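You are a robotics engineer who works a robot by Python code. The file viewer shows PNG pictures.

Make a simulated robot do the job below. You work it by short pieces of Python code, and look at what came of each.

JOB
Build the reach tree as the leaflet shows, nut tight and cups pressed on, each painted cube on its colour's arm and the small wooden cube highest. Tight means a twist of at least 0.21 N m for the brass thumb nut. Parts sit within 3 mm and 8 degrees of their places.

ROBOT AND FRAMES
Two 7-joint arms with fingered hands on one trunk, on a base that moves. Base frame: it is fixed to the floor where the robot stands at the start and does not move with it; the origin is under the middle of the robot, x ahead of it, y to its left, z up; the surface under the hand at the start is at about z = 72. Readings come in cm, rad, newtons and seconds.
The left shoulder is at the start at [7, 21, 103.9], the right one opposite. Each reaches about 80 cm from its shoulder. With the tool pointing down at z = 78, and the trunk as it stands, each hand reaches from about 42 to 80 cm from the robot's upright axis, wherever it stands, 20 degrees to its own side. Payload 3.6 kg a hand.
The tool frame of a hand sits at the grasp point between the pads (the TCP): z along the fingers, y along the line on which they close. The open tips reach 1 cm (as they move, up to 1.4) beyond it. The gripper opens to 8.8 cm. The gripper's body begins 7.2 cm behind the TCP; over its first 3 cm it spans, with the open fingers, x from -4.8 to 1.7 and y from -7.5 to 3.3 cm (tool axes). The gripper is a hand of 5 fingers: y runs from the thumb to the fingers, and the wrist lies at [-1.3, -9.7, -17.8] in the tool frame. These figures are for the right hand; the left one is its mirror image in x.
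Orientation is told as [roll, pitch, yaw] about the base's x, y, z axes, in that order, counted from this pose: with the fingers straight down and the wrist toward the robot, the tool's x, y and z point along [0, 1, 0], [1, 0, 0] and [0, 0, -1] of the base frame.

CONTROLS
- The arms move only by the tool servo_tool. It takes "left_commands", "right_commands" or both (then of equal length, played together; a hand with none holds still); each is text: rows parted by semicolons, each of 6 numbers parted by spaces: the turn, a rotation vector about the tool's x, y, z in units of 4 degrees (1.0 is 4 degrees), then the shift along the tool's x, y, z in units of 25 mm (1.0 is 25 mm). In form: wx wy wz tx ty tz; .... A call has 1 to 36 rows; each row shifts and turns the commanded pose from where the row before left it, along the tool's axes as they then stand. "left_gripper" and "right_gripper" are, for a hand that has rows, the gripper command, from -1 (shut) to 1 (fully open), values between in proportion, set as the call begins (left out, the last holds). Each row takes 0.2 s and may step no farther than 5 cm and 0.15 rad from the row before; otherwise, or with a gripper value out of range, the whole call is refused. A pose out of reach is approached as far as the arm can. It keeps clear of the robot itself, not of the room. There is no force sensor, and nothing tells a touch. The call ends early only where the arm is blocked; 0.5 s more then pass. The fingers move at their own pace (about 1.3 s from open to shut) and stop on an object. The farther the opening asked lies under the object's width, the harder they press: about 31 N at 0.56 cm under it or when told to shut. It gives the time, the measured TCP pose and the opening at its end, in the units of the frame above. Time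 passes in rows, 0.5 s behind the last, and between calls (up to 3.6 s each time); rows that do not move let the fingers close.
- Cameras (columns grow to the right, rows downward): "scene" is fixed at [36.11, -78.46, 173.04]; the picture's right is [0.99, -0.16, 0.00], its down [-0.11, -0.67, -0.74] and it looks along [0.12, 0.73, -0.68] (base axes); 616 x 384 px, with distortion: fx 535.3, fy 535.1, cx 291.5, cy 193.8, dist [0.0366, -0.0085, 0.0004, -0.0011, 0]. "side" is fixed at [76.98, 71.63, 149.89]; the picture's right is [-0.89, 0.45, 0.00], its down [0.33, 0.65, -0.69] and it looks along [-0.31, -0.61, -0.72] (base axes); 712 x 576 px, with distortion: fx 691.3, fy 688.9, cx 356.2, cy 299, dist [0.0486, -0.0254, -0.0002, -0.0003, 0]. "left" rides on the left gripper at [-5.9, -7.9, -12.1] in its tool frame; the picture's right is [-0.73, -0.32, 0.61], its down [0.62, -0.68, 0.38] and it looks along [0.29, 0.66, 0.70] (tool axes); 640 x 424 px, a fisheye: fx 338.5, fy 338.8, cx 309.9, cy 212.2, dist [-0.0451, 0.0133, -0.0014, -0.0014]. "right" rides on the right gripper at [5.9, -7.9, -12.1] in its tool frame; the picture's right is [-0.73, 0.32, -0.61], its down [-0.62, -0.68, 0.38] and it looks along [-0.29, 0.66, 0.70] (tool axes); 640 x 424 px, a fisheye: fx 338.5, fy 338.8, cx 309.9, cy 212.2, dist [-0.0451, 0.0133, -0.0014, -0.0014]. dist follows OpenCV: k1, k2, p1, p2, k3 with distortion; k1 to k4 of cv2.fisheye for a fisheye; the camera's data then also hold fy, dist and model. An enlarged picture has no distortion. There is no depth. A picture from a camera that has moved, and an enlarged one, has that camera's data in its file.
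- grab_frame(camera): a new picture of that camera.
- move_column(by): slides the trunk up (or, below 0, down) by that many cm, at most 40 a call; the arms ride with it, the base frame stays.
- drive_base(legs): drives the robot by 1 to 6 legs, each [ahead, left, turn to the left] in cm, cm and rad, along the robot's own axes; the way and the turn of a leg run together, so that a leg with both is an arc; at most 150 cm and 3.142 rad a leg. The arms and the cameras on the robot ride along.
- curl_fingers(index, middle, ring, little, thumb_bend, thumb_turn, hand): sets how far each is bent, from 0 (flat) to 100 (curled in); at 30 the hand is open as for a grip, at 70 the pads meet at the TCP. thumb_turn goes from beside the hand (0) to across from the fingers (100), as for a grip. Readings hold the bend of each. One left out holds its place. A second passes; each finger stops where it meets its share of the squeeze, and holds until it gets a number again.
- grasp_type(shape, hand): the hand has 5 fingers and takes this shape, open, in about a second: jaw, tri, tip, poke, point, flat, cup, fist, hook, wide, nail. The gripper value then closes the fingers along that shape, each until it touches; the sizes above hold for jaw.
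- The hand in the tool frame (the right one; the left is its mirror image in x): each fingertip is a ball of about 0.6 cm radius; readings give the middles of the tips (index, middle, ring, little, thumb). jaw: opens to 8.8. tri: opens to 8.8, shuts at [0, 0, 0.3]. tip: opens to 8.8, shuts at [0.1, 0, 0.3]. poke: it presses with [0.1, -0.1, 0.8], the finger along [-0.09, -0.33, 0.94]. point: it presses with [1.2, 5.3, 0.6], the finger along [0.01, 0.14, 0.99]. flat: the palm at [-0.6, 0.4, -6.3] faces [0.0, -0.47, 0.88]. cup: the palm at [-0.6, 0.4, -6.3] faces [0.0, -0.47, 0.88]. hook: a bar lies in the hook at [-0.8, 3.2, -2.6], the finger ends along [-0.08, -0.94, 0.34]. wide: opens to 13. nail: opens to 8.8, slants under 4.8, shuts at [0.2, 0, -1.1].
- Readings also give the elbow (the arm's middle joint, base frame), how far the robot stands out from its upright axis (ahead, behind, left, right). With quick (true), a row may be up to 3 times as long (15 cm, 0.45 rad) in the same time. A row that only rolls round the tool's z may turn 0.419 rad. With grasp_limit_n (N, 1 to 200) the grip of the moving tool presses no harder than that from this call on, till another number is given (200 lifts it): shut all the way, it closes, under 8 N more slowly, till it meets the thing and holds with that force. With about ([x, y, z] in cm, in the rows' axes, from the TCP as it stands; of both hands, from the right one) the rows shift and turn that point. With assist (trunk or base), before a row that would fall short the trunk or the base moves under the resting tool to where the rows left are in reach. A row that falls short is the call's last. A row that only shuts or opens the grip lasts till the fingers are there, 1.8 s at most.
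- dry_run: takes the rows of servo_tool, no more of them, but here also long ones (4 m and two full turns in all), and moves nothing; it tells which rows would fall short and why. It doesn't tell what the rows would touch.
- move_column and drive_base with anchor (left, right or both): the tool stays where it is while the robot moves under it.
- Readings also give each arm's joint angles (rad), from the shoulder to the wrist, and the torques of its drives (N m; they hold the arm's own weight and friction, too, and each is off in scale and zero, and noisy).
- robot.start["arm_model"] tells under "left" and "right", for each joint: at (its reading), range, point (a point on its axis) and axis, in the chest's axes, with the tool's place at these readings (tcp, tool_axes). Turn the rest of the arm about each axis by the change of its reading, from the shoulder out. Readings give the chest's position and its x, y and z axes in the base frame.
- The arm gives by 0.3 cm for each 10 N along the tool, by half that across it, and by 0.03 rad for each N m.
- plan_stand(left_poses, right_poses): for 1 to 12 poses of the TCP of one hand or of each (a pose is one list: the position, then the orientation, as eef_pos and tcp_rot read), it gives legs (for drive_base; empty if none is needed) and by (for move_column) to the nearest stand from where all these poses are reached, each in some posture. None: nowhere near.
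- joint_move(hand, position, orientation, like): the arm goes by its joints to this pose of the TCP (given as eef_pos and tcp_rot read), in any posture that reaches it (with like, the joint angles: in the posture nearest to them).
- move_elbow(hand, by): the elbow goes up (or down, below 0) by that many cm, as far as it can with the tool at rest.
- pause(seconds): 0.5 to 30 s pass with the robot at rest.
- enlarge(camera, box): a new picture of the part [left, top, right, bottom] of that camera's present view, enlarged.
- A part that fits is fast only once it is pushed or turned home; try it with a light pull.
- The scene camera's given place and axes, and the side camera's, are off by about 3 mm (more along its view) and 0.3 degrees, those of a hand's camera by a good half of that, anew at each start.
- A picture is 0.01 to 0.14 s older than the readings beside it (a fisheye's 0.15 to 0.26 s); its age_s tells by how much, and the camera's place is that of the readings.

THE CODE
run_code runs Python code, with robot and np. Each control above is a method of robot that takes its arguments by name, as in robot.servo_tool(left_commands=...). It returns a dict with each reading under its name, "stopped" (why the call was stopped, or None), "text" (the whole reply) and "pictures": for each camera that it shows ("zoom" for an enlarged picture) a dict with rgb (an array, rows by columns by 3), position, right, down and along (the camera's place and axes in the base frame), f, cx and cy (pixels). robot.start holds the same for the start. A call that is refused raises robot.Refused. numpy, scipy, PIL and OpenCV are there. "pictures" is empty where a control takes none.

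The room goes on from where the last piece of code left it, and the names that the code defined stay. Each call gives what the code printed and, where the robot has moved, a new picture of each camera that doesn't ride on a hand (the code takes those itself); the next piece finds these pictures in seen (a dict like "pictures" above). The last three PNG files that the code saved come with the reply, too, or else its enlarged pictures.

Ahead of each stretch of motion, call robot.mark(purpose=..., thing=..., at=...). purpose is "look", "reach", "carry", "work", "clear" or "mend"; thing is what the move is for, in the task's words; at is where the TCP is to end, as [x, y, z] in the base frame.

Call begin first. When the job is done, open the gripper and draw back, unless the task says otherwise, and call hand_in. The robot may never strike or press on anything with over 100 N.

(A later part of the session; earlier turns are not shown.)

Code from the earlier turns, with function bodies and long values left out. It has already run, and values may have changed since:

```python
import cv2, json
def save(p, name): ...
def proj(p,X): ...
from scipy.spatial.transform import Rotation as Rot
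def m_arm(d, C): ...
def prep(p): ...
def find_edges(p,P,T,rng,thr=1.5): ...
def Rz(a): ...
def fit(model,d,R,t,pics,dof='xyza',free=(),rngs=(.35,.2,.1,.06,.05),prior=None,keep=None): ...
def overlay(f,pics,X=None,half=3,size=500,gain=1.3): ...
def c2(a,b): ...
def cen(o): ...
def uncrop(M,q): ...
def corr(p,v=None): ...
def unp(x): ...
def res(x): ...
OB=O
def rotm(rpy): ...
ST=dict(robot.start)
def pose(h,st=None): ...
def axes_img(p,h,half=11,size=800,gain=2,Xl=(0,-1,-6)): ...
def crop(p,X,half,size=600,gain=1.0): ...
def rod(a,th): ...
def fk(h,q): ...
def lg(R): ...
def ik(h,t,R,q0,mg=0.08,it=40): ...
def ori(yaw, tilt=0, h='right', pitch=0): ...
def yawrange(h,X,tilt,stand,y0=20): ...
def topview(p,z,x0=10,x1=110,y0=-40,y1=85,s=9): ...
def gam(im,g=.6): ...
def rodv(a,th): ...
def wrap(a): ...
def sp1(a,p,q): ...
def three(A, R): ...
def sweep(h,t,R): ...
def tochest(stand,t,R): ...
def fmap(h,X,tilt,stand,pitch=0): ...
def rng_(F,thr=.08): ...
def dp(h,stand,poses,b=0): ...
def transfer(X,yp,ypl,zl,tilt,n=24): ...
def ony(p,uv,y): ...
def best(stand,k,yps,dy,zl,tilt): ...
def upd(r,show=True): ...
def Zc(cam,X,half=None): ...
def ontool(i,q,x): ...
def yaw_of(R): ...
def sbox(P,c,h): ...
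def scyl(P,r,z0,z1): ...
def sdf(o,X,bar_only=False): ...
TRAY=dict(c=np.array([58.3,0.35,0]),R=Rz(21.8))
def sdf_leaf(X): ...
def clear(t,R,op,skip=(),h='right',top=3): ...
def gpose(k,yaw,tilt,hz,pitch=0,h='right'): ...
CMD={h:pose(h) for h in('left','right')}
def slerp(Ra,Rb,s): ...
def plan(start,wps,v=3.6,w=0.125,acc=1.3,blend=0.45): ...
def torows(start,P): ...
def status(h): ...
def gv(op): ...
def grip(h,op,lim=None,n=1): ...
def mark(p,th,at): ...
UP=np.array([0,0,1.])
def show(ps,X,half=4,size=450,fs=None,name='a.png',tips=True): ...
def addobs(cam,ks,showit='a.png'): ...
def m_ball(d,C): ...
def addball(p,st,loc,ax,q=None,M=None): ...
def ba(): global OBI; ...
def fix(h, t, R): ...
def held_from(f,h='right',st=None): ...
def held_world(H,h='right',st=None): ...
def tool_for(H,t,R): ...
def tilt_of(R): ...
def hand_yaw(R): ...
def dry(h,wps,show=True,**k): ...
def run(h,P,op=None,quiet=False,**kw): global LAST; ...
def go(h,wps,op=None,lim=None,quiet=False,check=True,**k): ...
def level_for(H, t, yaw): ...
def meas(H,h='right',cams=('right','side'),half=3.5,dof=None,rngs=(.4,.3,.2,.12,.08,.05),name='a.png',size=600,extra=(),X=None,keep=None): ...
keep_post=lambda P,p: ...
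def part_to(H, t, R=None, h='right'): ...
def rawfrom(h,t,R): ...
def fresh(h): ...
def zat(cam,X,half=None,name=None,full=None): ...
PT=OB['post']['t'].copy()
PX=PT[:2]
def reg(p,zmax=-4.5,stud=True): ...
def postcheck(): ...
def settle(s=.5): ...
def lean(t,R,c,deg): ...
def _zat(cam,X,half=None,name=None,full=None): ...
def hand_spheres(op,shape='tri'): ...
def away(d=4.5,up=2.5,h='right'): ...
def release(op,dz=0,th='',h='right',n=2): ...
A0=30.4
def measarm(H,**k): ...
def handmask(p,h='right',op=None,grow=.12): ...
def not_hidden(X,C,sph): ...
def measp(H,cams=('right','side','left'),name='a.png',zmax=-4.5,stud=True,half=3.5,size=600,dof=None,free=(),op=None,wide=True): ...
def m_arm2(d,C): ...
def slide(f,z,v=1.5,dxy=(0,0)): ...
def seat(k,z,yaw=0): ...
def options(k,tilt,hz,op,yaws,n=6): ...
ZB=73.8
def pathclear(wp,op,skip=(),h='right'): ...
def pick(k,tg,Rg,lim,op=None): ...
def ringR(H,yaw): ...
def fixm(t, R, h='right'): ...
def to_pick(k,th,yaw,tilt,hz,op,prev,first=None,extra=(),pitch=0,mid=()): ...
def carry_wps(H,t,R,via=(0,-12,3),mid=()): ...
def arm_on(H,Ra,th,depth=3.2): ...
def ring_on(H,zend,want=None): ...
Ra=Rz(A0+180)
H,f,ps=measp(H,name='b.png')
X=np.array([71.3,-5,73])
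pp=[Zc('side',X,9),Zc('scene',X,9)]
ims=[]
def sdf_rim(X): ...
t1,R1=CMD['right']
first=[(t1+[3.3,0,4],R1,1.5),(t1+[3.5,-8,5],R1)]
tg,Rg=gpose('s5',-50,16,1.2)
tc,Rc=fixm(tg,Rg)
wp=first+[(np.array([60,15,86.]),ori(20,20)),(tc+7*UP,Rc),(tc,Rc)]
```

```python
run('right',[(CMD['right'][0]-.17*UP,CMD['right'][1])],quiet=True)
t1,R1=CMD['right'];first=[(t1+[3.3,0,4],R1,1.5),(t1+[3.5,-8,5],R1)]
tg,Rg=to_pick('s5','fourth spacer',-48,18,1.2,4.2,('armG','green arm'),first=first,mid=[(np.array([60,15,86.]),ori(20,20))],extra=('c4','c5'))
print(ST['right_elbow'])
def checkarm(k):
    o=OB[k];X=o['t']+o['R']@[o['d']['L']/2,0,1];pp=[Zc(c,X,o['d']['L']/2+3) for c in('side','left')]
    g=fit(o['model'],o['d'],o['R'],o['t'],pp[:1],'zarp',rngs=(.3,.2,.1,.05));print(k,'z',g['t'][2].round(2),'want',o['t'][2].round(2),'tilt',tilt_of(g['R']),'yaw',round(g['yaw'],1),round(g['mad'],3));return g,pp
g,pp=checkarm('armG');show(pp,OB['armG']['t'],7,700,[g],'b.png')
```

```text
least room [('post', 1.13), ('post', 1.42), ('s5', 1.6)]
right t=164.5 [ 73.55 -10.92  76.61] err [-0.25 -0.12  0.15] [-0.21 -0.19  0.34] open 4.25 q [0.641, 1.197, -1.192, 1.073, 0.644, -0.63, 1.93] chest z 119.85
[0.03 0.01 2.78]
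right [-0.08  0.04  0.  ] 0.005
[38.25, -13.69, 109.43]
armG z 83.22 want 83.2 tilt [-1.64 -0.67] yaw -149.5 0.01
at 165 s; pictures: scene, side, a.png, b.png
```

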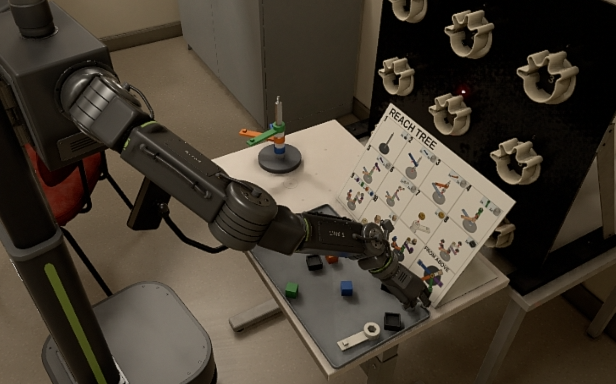

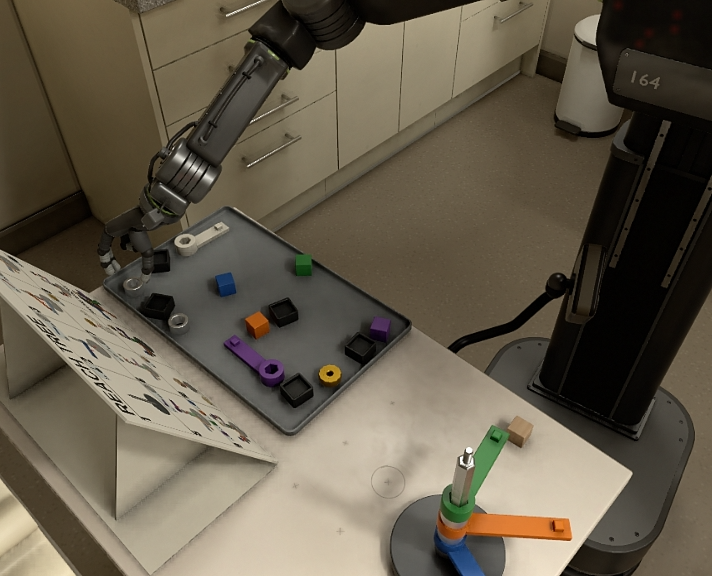

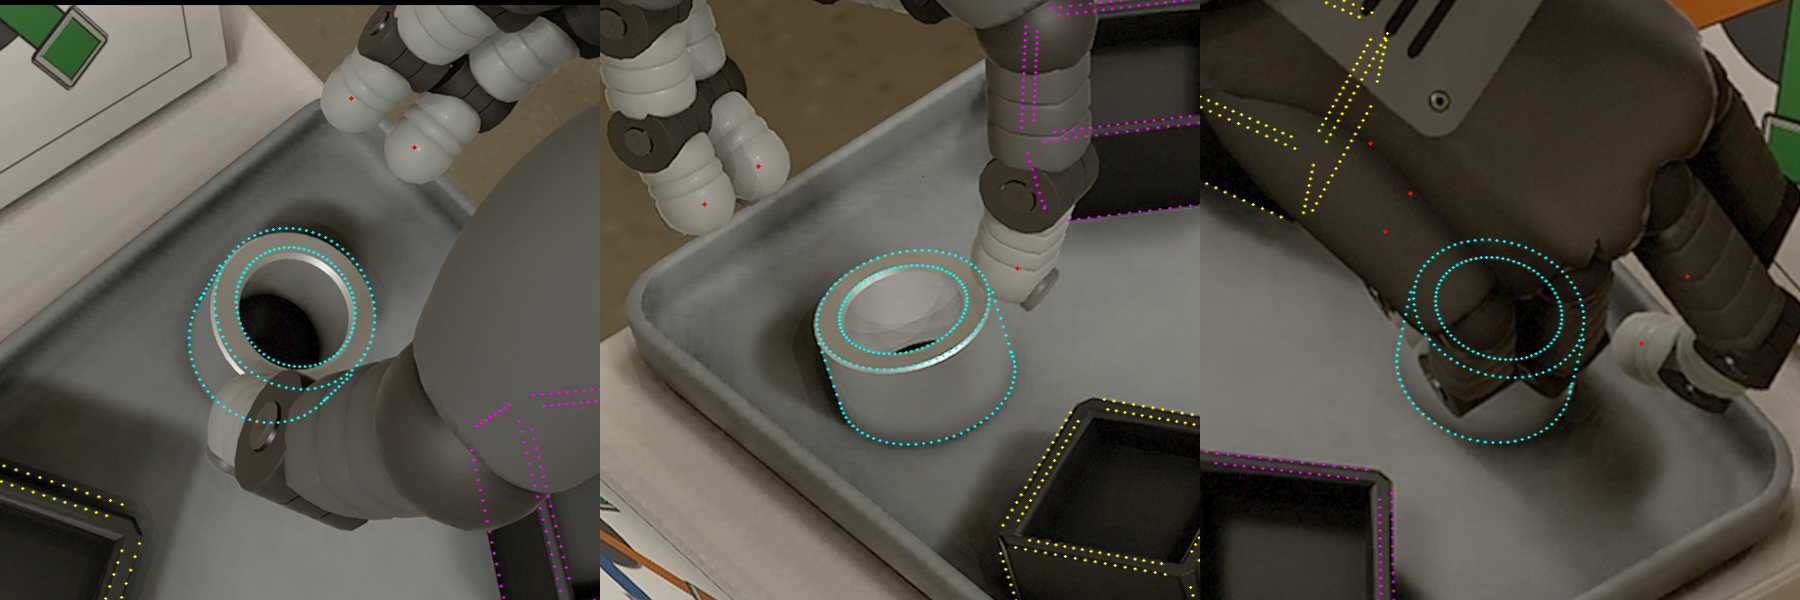

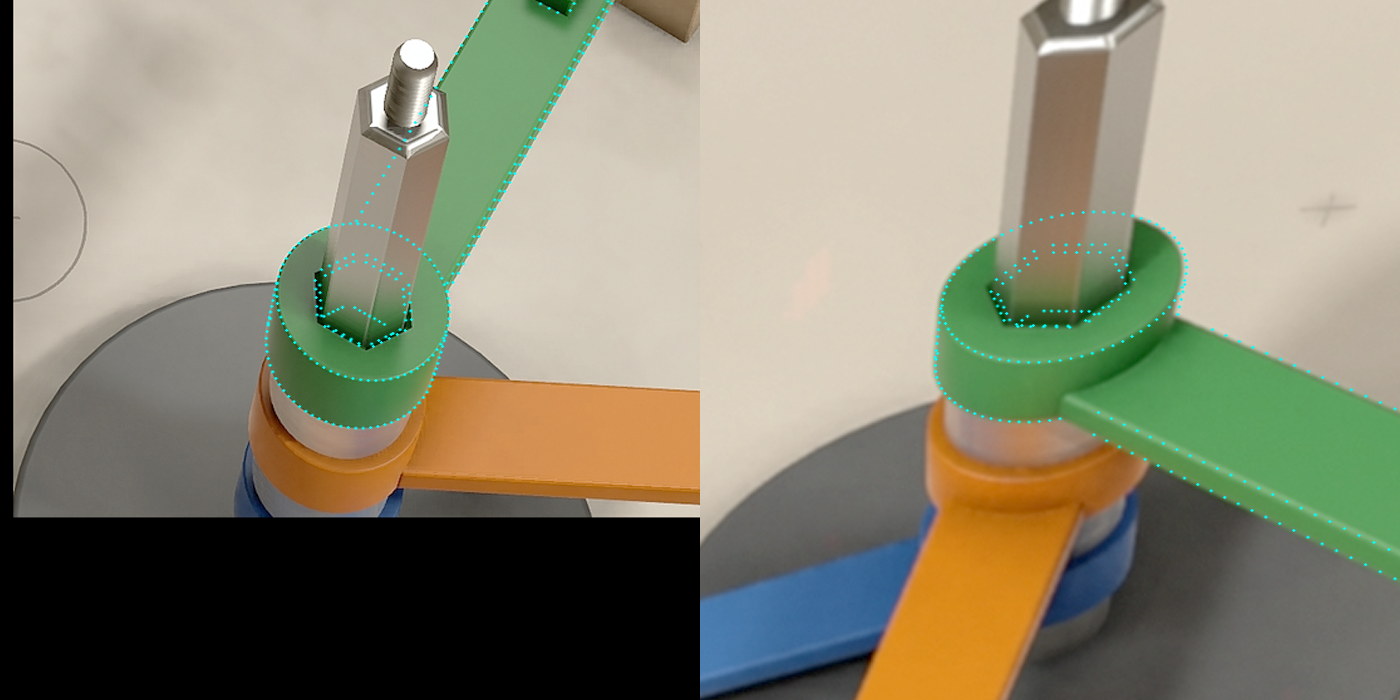

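```python
H=pick('s5',tg+[-.05,.03,0],Rg,9,op=3.6)
mark('carry','fourth spacer',np.r_[PX,86.5])
Hs=dict(H,R=Rot.from_rotvec([0,np.radians(4),0]).as_matrix()@H['R']);print(H['R'][:,2],Hs['R'][:,2])
if Hs['R'][0,2]>H['R'][0,2]: Hs=dict(H,R=Rot.from_rotvec([0,-np.radians(4),0]).as_matrix()@H['R'])
Hs['t']=H['t']+(H['R'][:,2]-Hs['R'][:,2])*1.2;H=Hs
wp=carry_wps(H,PT+[0,0,.8],ringR(H,20));pathclear(wp[2:-2],2.9)
go('right',wp);settle()
H,f,ps=measp(H)
```

```text
at grasp [0.05 0.04 0.13]
right t=167.8 [ 73.52 -10.85  73.96] err [-0.21 -0.07  0.28] [-0.3  -0.17  0.16] open 2.38 q [0.62, 1.119, -1.19, 0.963, 0.611, -0.59, 1.941] chest z 119.85
  tips [[0.66, 1.72, 0.26], [-0.72, 1.84, 0.31], [-2.14, -0.59, -4.89], [-3.08, -0.7, -5.46], [0.07, -1.77, 0.19]] [60.0, 60.0, 97.0, 98.0, 58.0, 100.0]
[ 0.30791287  0.003      -0.95140983] [ 0.24079582  0.003      -0.97057116]
least room [('c4', -0.09), ('c4', 0.19), ('c4', 1.35)]
right t=174.1 [52.47 46.71 96.72] err [-0.45  0.14 -0.06] [-0.49 -0.18  0.04] open 2.22 q [1.48, 0.506, -1.644, 1.728, 0.822, -1.19, 1.644] chest z 119.73
reg right [ 0.09 -0.05] 0.01 [73, 136]; reg left [ 0.12 -0.05] 0.011 [98, 157]; 
held: off axis [-0.216  0.165] z 95.24 tilt [-0.19  0.35] yaw 65.9 mad 0.01 | moved in hand [-0.1   0.03  0.03] [-0.2 -0.2 -0. ]
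lean 14.1 in hand [-0.3  -0.04  1.48]
at 175 s; pictures: scene, side, a.png
```

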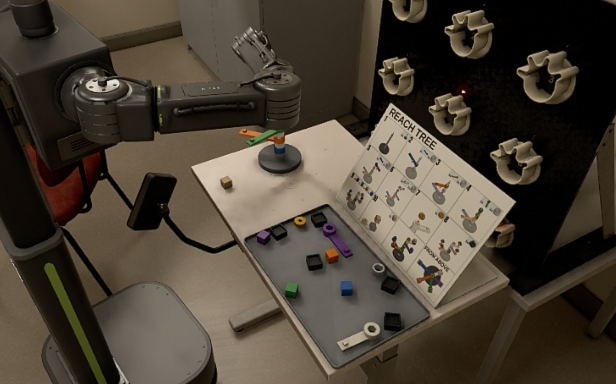

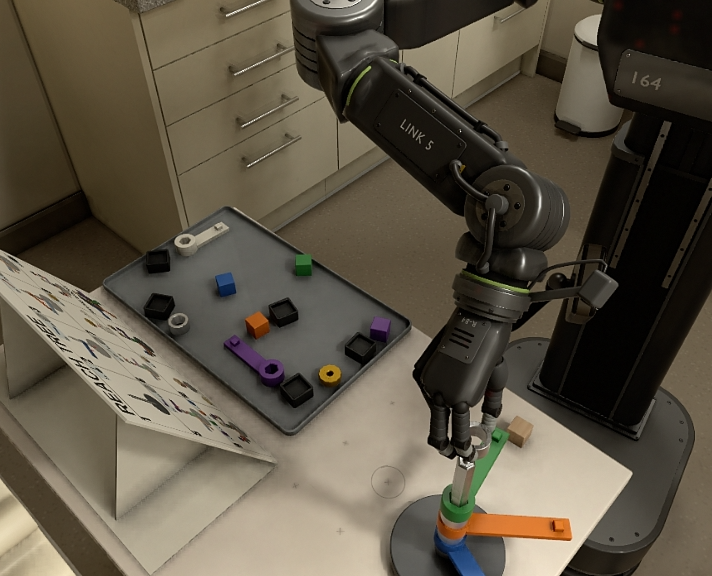

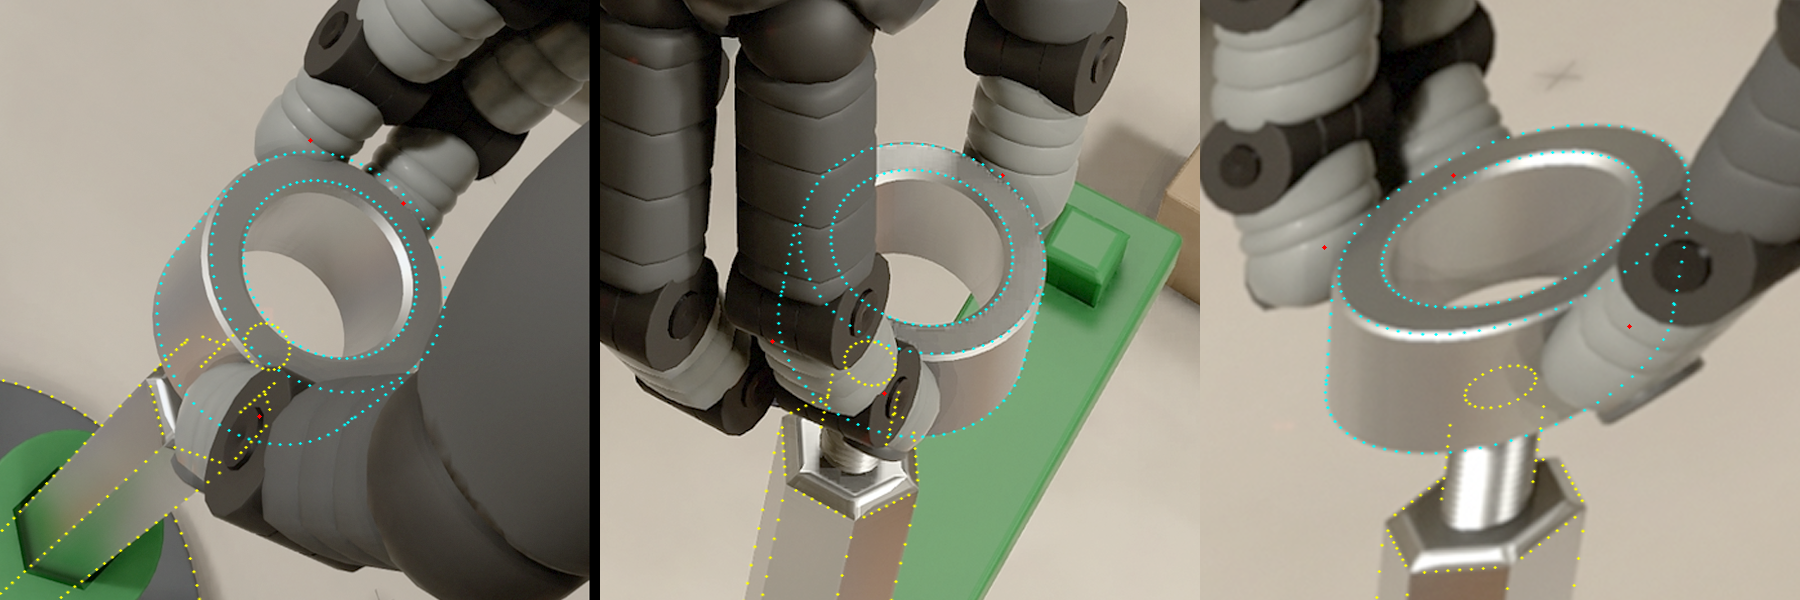

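```python
go('right',[(*part_to(H,np.r_[PX,94.6]),.8),(*part_to(H,np.r_[PX,92.95]),.7)],lim=6);settle()
H,f,ps=measp(H,name='b.png')
assert np.linalg.norm(f['t'][:2]-PX)<.25 and f['mad']<.016
mark('work','fourth spacer onto the post',np.r_[PX,86.5])
ring_on(H,ZB+11.4+.08,want=22)
H,f,ps=measp(H,half=4);g=postcheck()
seat('s5',ZB+11.4)
print('armP',[(y,c[0]) for y,c in options('armP',18,1.25,4.3,range(-20,61,10))])
print('armP',[(y,c[0]) for y,c in options('armP',10,1.25,4.3,range(-20,61,10))])
```

```text
right t=175.8 [52.78 46.51 94.3 ] err [-0.36  0.12 -0.19] [-0.44 -0.28  0.1 ] open 2.2 q [1.433, 0.511, -1.656, 1.709, 0.77, -1.15, 1.655] chest z 119.73
reg right [-0.03  0.04] 0.013 [64, 123]; reg left [ 0.1  -0.05] 0.012 [84, 141]; 
held: off axis [ 0.093 -0.032] z 92.89 tilt [-1.29  1.5 ] yaw 65.93 mad 0.01 | moved in hand [ 0.06 -0.12  0.07] [-1.6 -1.1 -0. ]
lean 16.0 in hand [-0.41 -0.02  1.38]
lean by 6.0
right t=179.3 [52.56 46.36 86.75] err [-0.53  0.01 -0.13] [-0.64 -0.25  0.38] open 2.25 q [1.237, 0.532, -1.662, 1.623, 0.586, -0.92, 1.745] chest z 119.92
reg right [-0.15 -0.08] 0.008 [81, 171]; reg left [ 0.1  -0.05] 0.015 [140, 170]; 
held: off axis [-0.055  0.031] z 85.25 tilt [ 0.22 -0.5 ] yaw 66.21 mad 0.008 | moved in hand [ 0.15  0.04 -0.06] [-4.9 -2.   0. ]
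lean 21.3 in hand [-0.44  0.13  1.42]
post moved [-0.  0.  0.] tilt [-0.01 -0.02] yaw 30.14 0.005
armP [(-20, ('armPbar', 0.02)), (-10, ('armPbar', 0.38)), (0, ('armPbar', 0.67)), (10, ('armPbar', 0.9)), (20, ('rim', 1.06)), (30, ('rim', 0.97)), (40, ('armPbar', 0.95)), (50, ('c2', 0.55)), (60, ('c2', 0.06))]
armP [(-20, ('armPbar', 0.04)), (-10, ('armPbar', 0.38)), (0, ('armPbar', 0.68)), (10, ('armPbar', 0.91)), (20, ('armPbar', 1.15)), (30, ('rim', 1.08)), (40, ('armPbar', 0.95)), (50, ('c2', 0.54)), (60, ('c2', 0.04))]
at 180 s; pictures: scene, side, b.png, a.png
```

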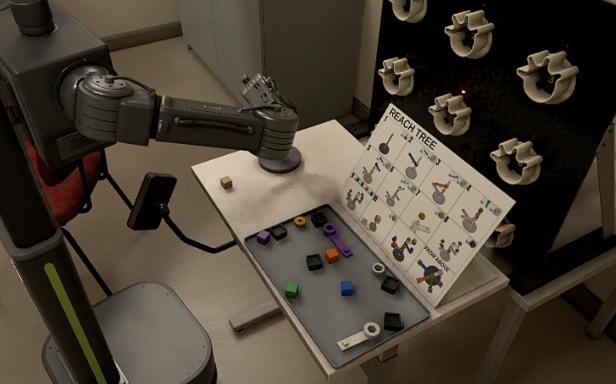

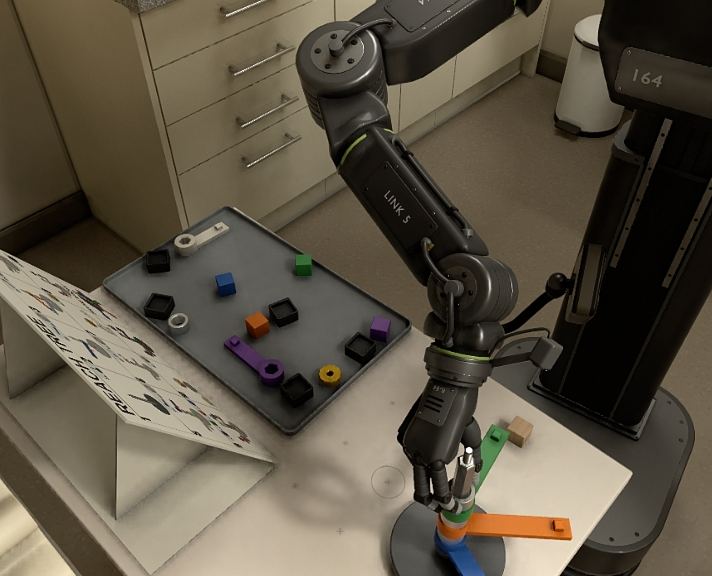

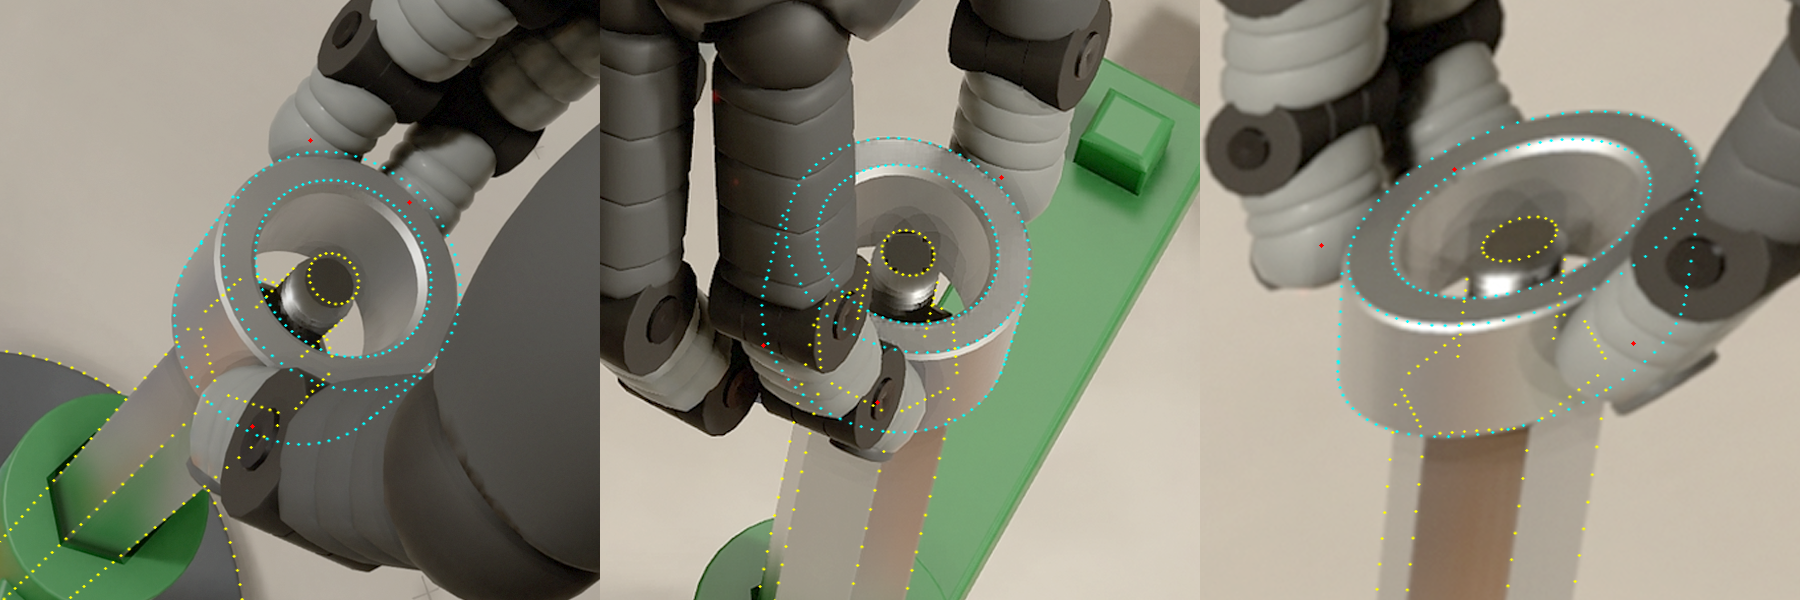

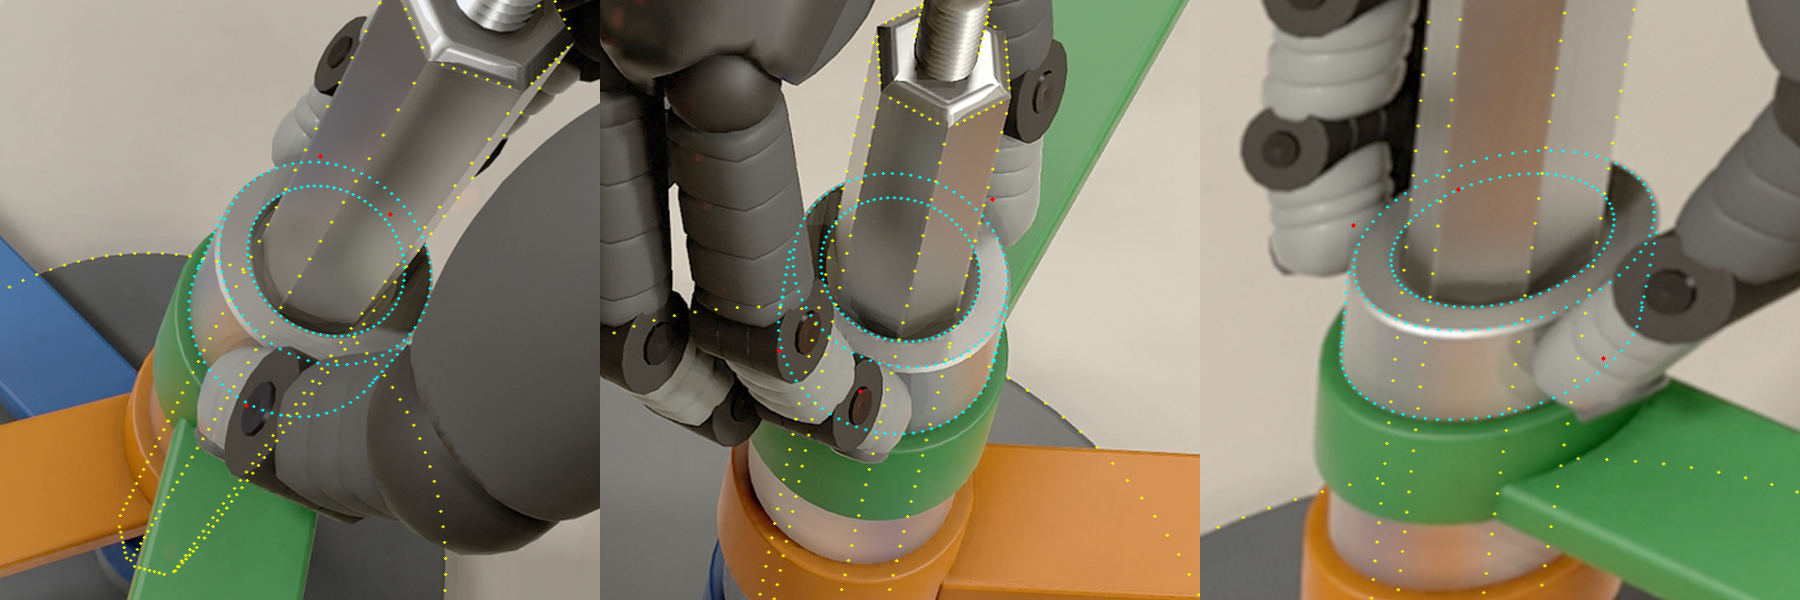

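```python
a=away()
tg,Rg=to_pick('armP','purple arm',30,18,1.25,4.3,('s5','fourth spacer'),first=[(*a,1.5),(a[0]+[1,-8,-1],a[1])],extra=('c2',))
```

```text
least room [('post', 1.04), ('armP', 1.46), ('post', 1.7)]
right t=185.9 [61.15 14.1  76.55] err [-0.16 -0.31  0.04] [-0.37 -0.03  0.12] open 4.29 q [1.257, 1.159, -2.08, 1.503, 1.134, -0.059, 0.852] chest z 120.14
[ 0.09 -0.19  2.65]
right [-0.04 -0.09  0.  ] 0.009
at 186 s; pictures: scene, side, a.png
```

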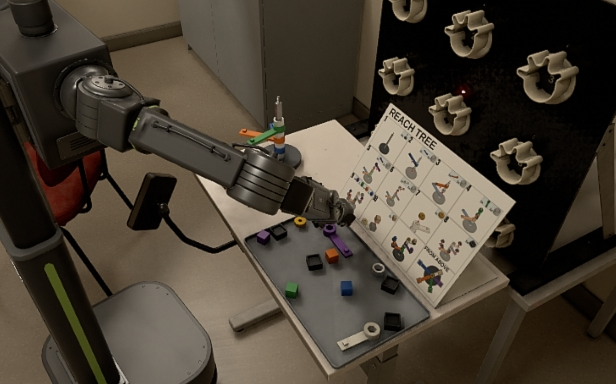

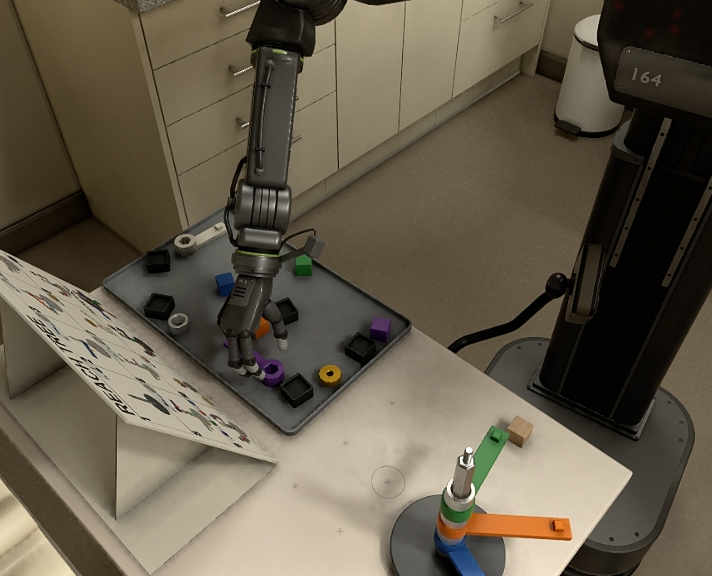

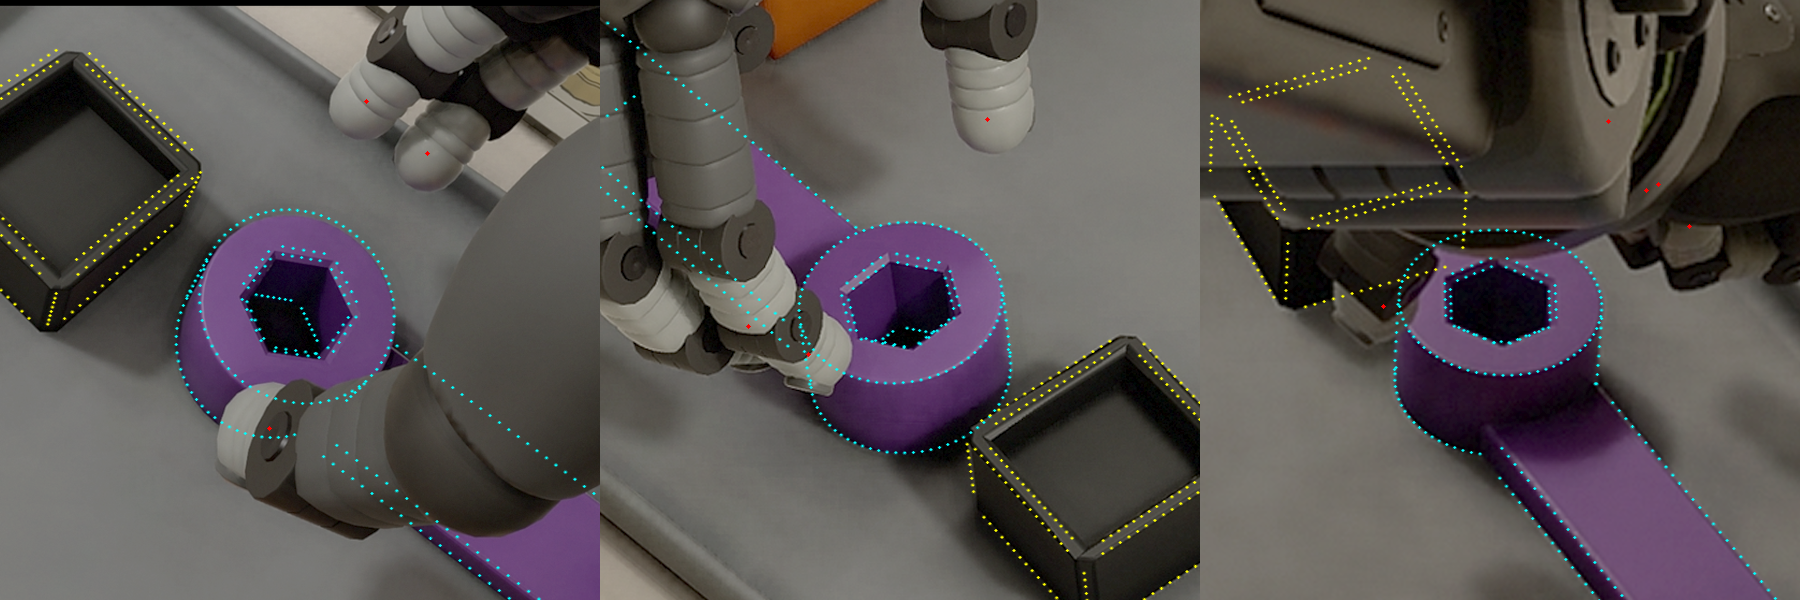

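```python
H=pick('armP',tg+[-.03,-.07,0],Rg,18)
Ra=Rz(A0+240)
mark('carry','purple arm',np.r_[PX,88.4])
go('right',carry_wps(H,PT+[0,0,.9],Ra,via=(0,-8,3)));settle()
H,f,ps=measp(H)
```

```text
at grasp [-0.08  0.24  0.07]
right t=188.8 [60.94 14.43 73.96] err [-0.26 -0.1   0.1 ] [-0.11 -0.28  0.43] open 2.7 q [1.121, 1.114, -1.977, 1.428, 1.086, -0.033, 0.86] chest z 120.14
  tips [[0.74, 1.69, 0.33], [-0.68, 2.0, 0.31], [-2.1, -0.57, -4.83], [-2.99, -0.67, -5.28], [-0.03, -1.99, 0.15]] [60.0, 57.0, 97.0, 97.0, 57.0, 100.0]
right t=193.3 [52.55 46.71 96.71] err [-0.38  0.03 -0.17] [-0.35  0.02  0.64] open 2.5 q [1.52, 0.496, -1.698, 1.747, 0.798, -1.215, 1.862] chest z 119.41
reg right [-0.04  0.02] 0.013 [43, 101]; reg left [-0.01 -0.03] 0.011 [75, 134]; 
held: off axis [-0.119 -0.027] z 95.01 tilt [ 2.61 -8.01] yaw -83.85 mad 0.01 | moved in hand [ 0.01 -0.23  0.  ] [8.4 1.9 5.6]
lean 9.5 in hand [-0.78 -0.03  1.36]
at 194 s; pictures: scene, side, a.png
```

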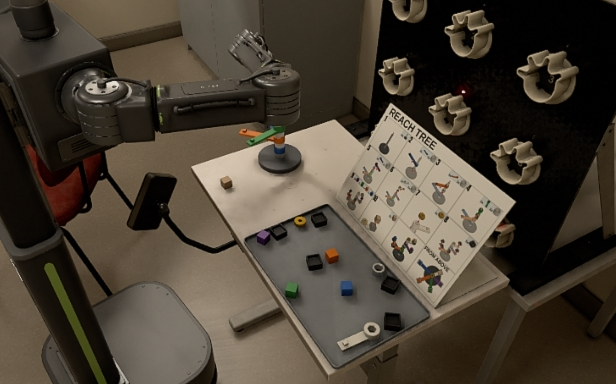

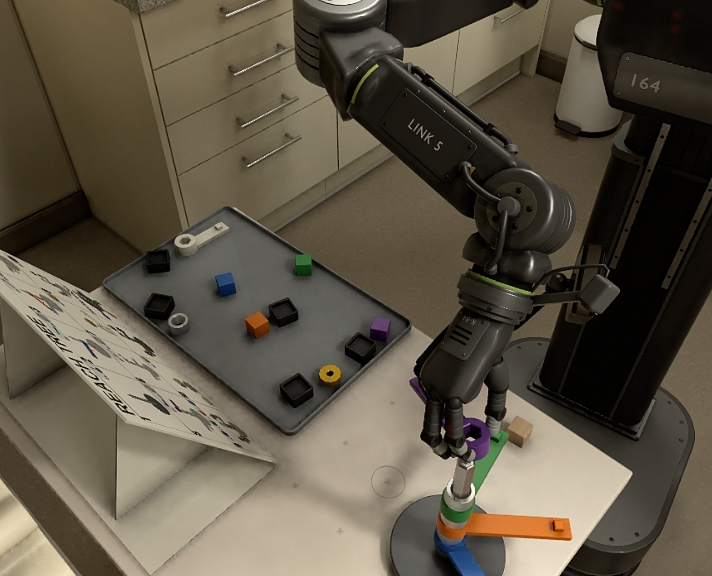

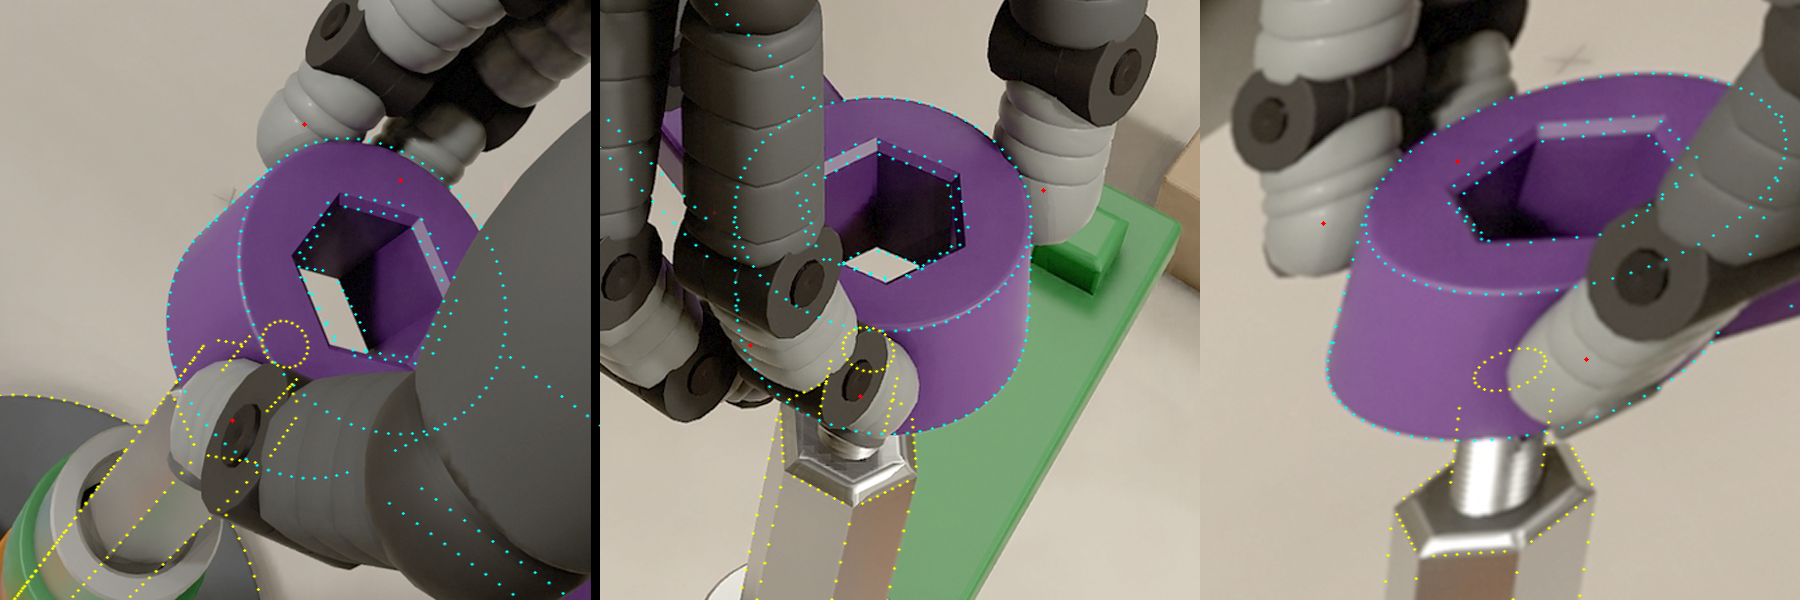

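```python
go('right',[(*part_to(H,np.r_[PX,94.7],Ra),.8),(*part_to(H,np.r_[PX,93.0],Ra),.7)]);settle()
H,f,ps=measp(H)
```

```text
right t=196.2 [52.47 47.1  94.73] err [-0.56  0.18 -0.08] [-0.51  0.04  0.37] open 2.5 q [1.723, 0.312, -1.993, 1.642, 0.967, -1.225, 2.021] chest z 119.12
reg right [ 0.01 -0.1 ] 0.004 [38, 101]; reg left [ 0.01 -0.06] 0.012 [44, 101]; 
held: off axis [-0.008  0.067] z 93.12 tilt [-0.18 -0.53] yaw -89.79 mad 0.011 | moved in hand [-0.02  0.1  -0.12] [ 0.7 -0.3  0.1]
lean 8.8 in hand [-0.71 -0.04  1.49]
at 197 s; pictures: scene, side, a.png
```

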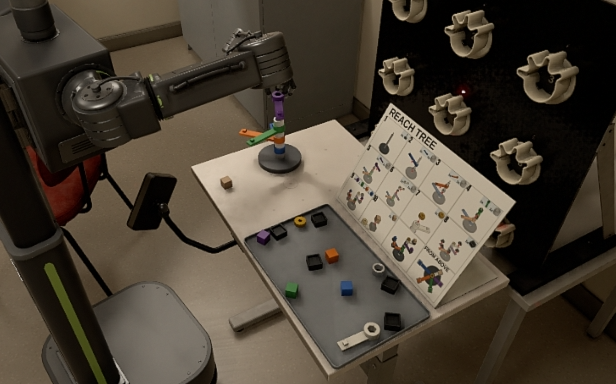

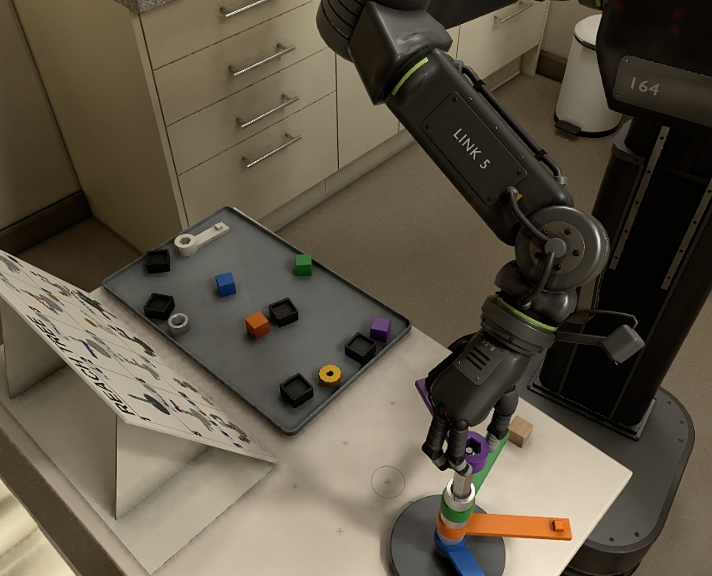

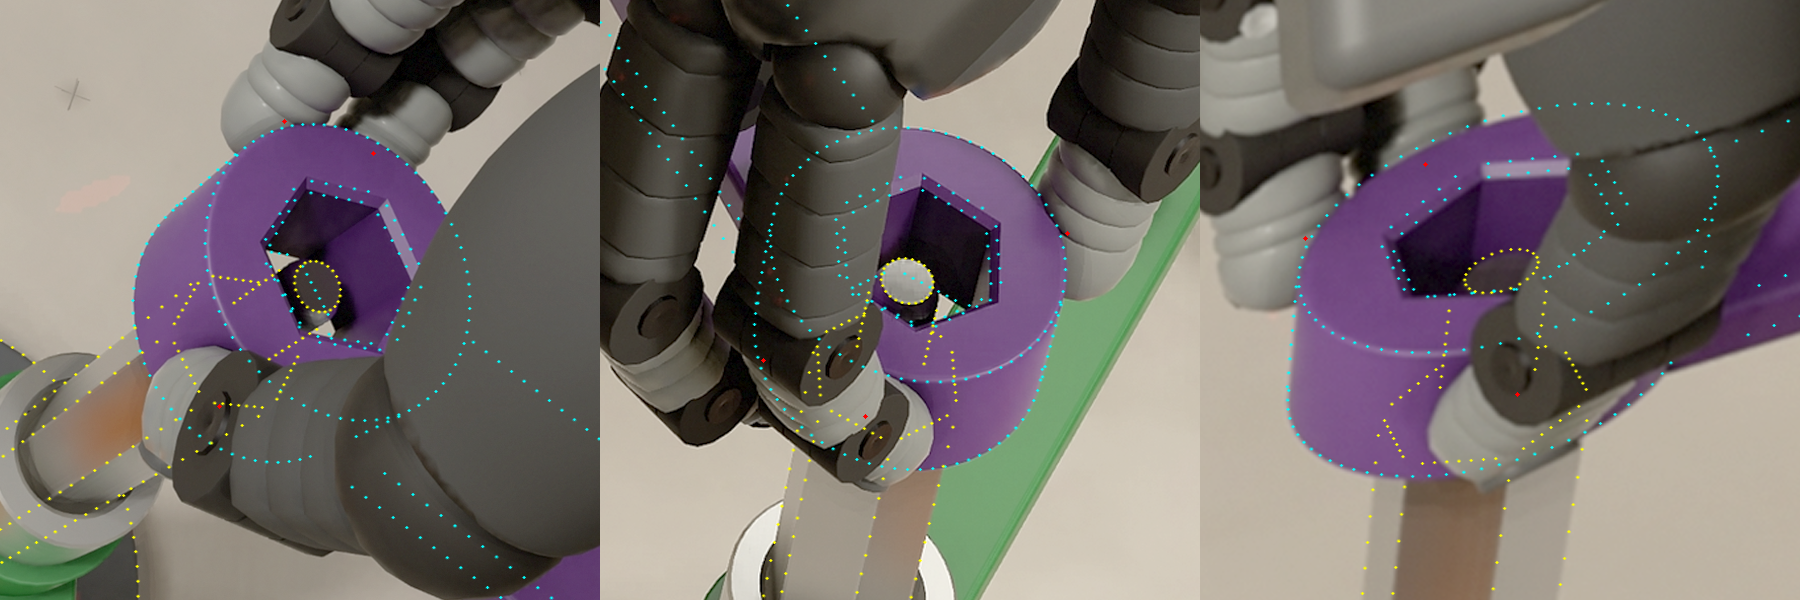

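```python
arm_on(H,Ra,'purple arm',depth=3.4)
H,f,ps=measp(H,half=4.5);g=postcheck()
t,R=pose('right');print('stud in hand at the end',R.T@(PT+(f['t'][2]-87.0)*UP-t))
```

```text
right t=199.1 [52.46 47.02 91.57] err [-0.59  0.15  0.69] [-0.42 -0.36  0.23] open 1.89 q [1.651, 0.297, -2.011, 1.602, 0.904, -1.203, 2.035] chest z 119.11
reg right [-0.15  0.03] 0.008 [39, 93]; reg left [-0.26 -0.03] 0.016 [46, 96]; 
held: off axis [-0.392  0.068] z 89.71 tilt [7.45 2.38] yaw -89.37 mad 0.011 | moved in hand [-0.15  0.02 -0.22] [-2.5  8.   0.2]
lean 10.4 in hand [-0.7  -0.2   1.71]
post moved [ 0.01 -0.02  0.  ] tilt [ 0.01 -0.06] yaw 31.11 0.008
stud in hand at the end [ 0.33666406  0.32635697 -5.61544848]
at 200 s; pictures: scene, side, a.png
```

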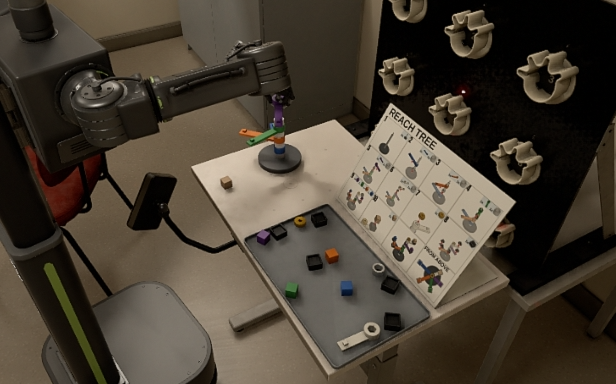

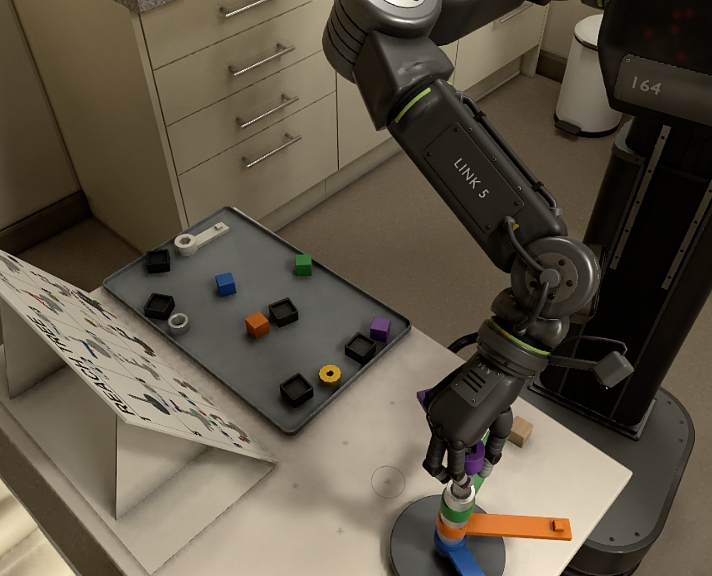

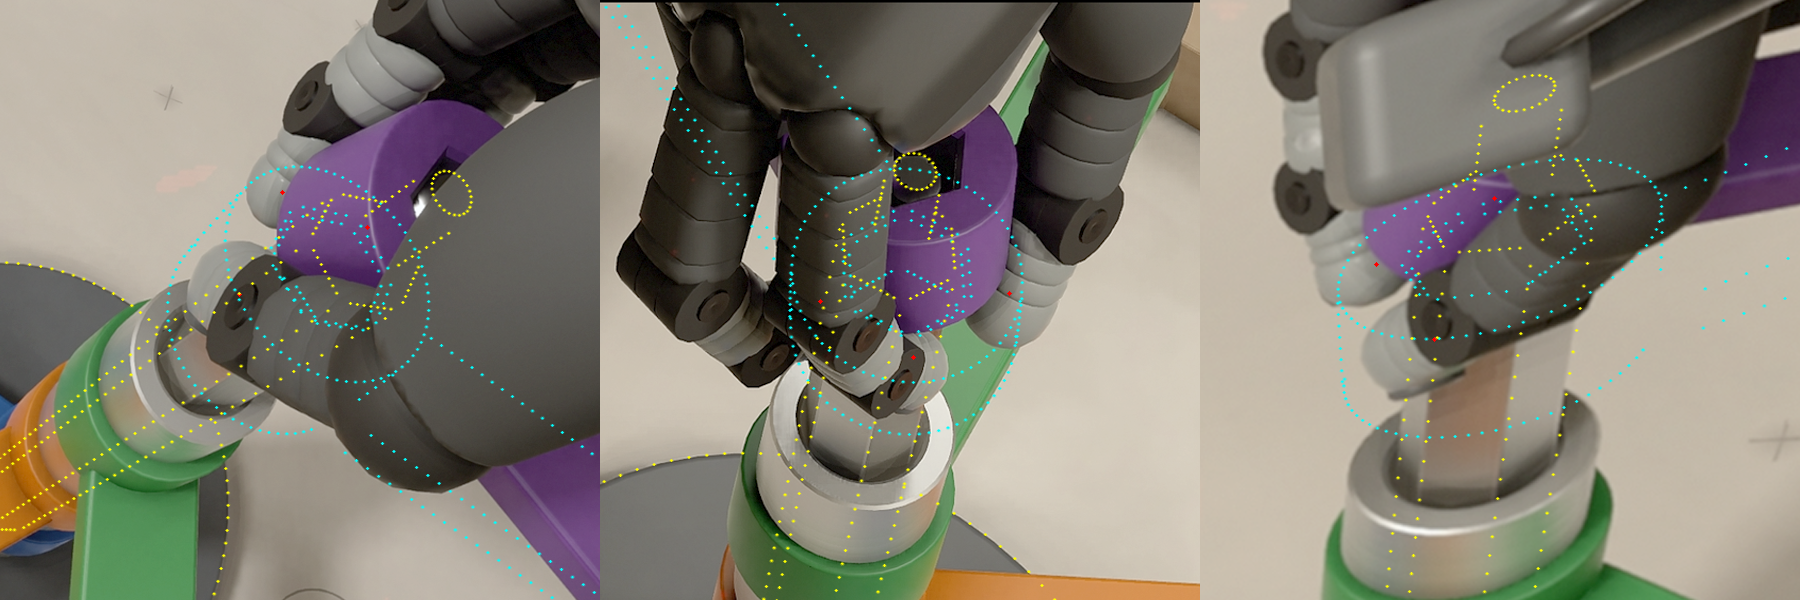

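```python
print(ST['right_fingertips'],ST['right_bend'],ST['right_joint torques'])
X=np.r_[PX,92.5]
pp=[Zc(c,X+[0,-3,0],7) for c in('right','side','left','scene')]
o=dict(model=m_arm,d=H['d'],R=Ra,t=np.r_[PX,92.3])
sph=handmask(None,op=3.0)
g=fit(m_arm,o['d'],Ra,o['t'],[pp[1],pp[3],pp[0]],'xyzrpa',rngs=(.5,.35,.2,.12,.08,.05),keep=lambda P,q:not_hidden(P@Ra.T+o['t'],q['position'],sph))
print(g['t']-np.r_[PX,0],tilt_of(g['R']),g['yaw'],g['mad'])
show(pp,X+[0,-3,0],7,800,[g])
show(pp,X+[0,-3,0],7,800,[],'b.png',tips=False)
```

```text
[[0.7, 0.82, 0.11], [-0.86, 1.3, 0.12], [-2.16, -0.32, -5.53], [-3.09, -0.41, -6.02], [0.69, -1.0, 0.02]] [70.0, 65.0, 100.0, 100.0, 62.0, 97.0] [5.65, 1.75, -0.61, -0.26, 1.16, -0.81, -0.18]
[-8.16925284e-02 -3.14579195e-01  9.21600600e+01] [2.2  1.19] -87.43995422249264 0.015939205709122176
at 200 s; pictures: a.png, b.png
```

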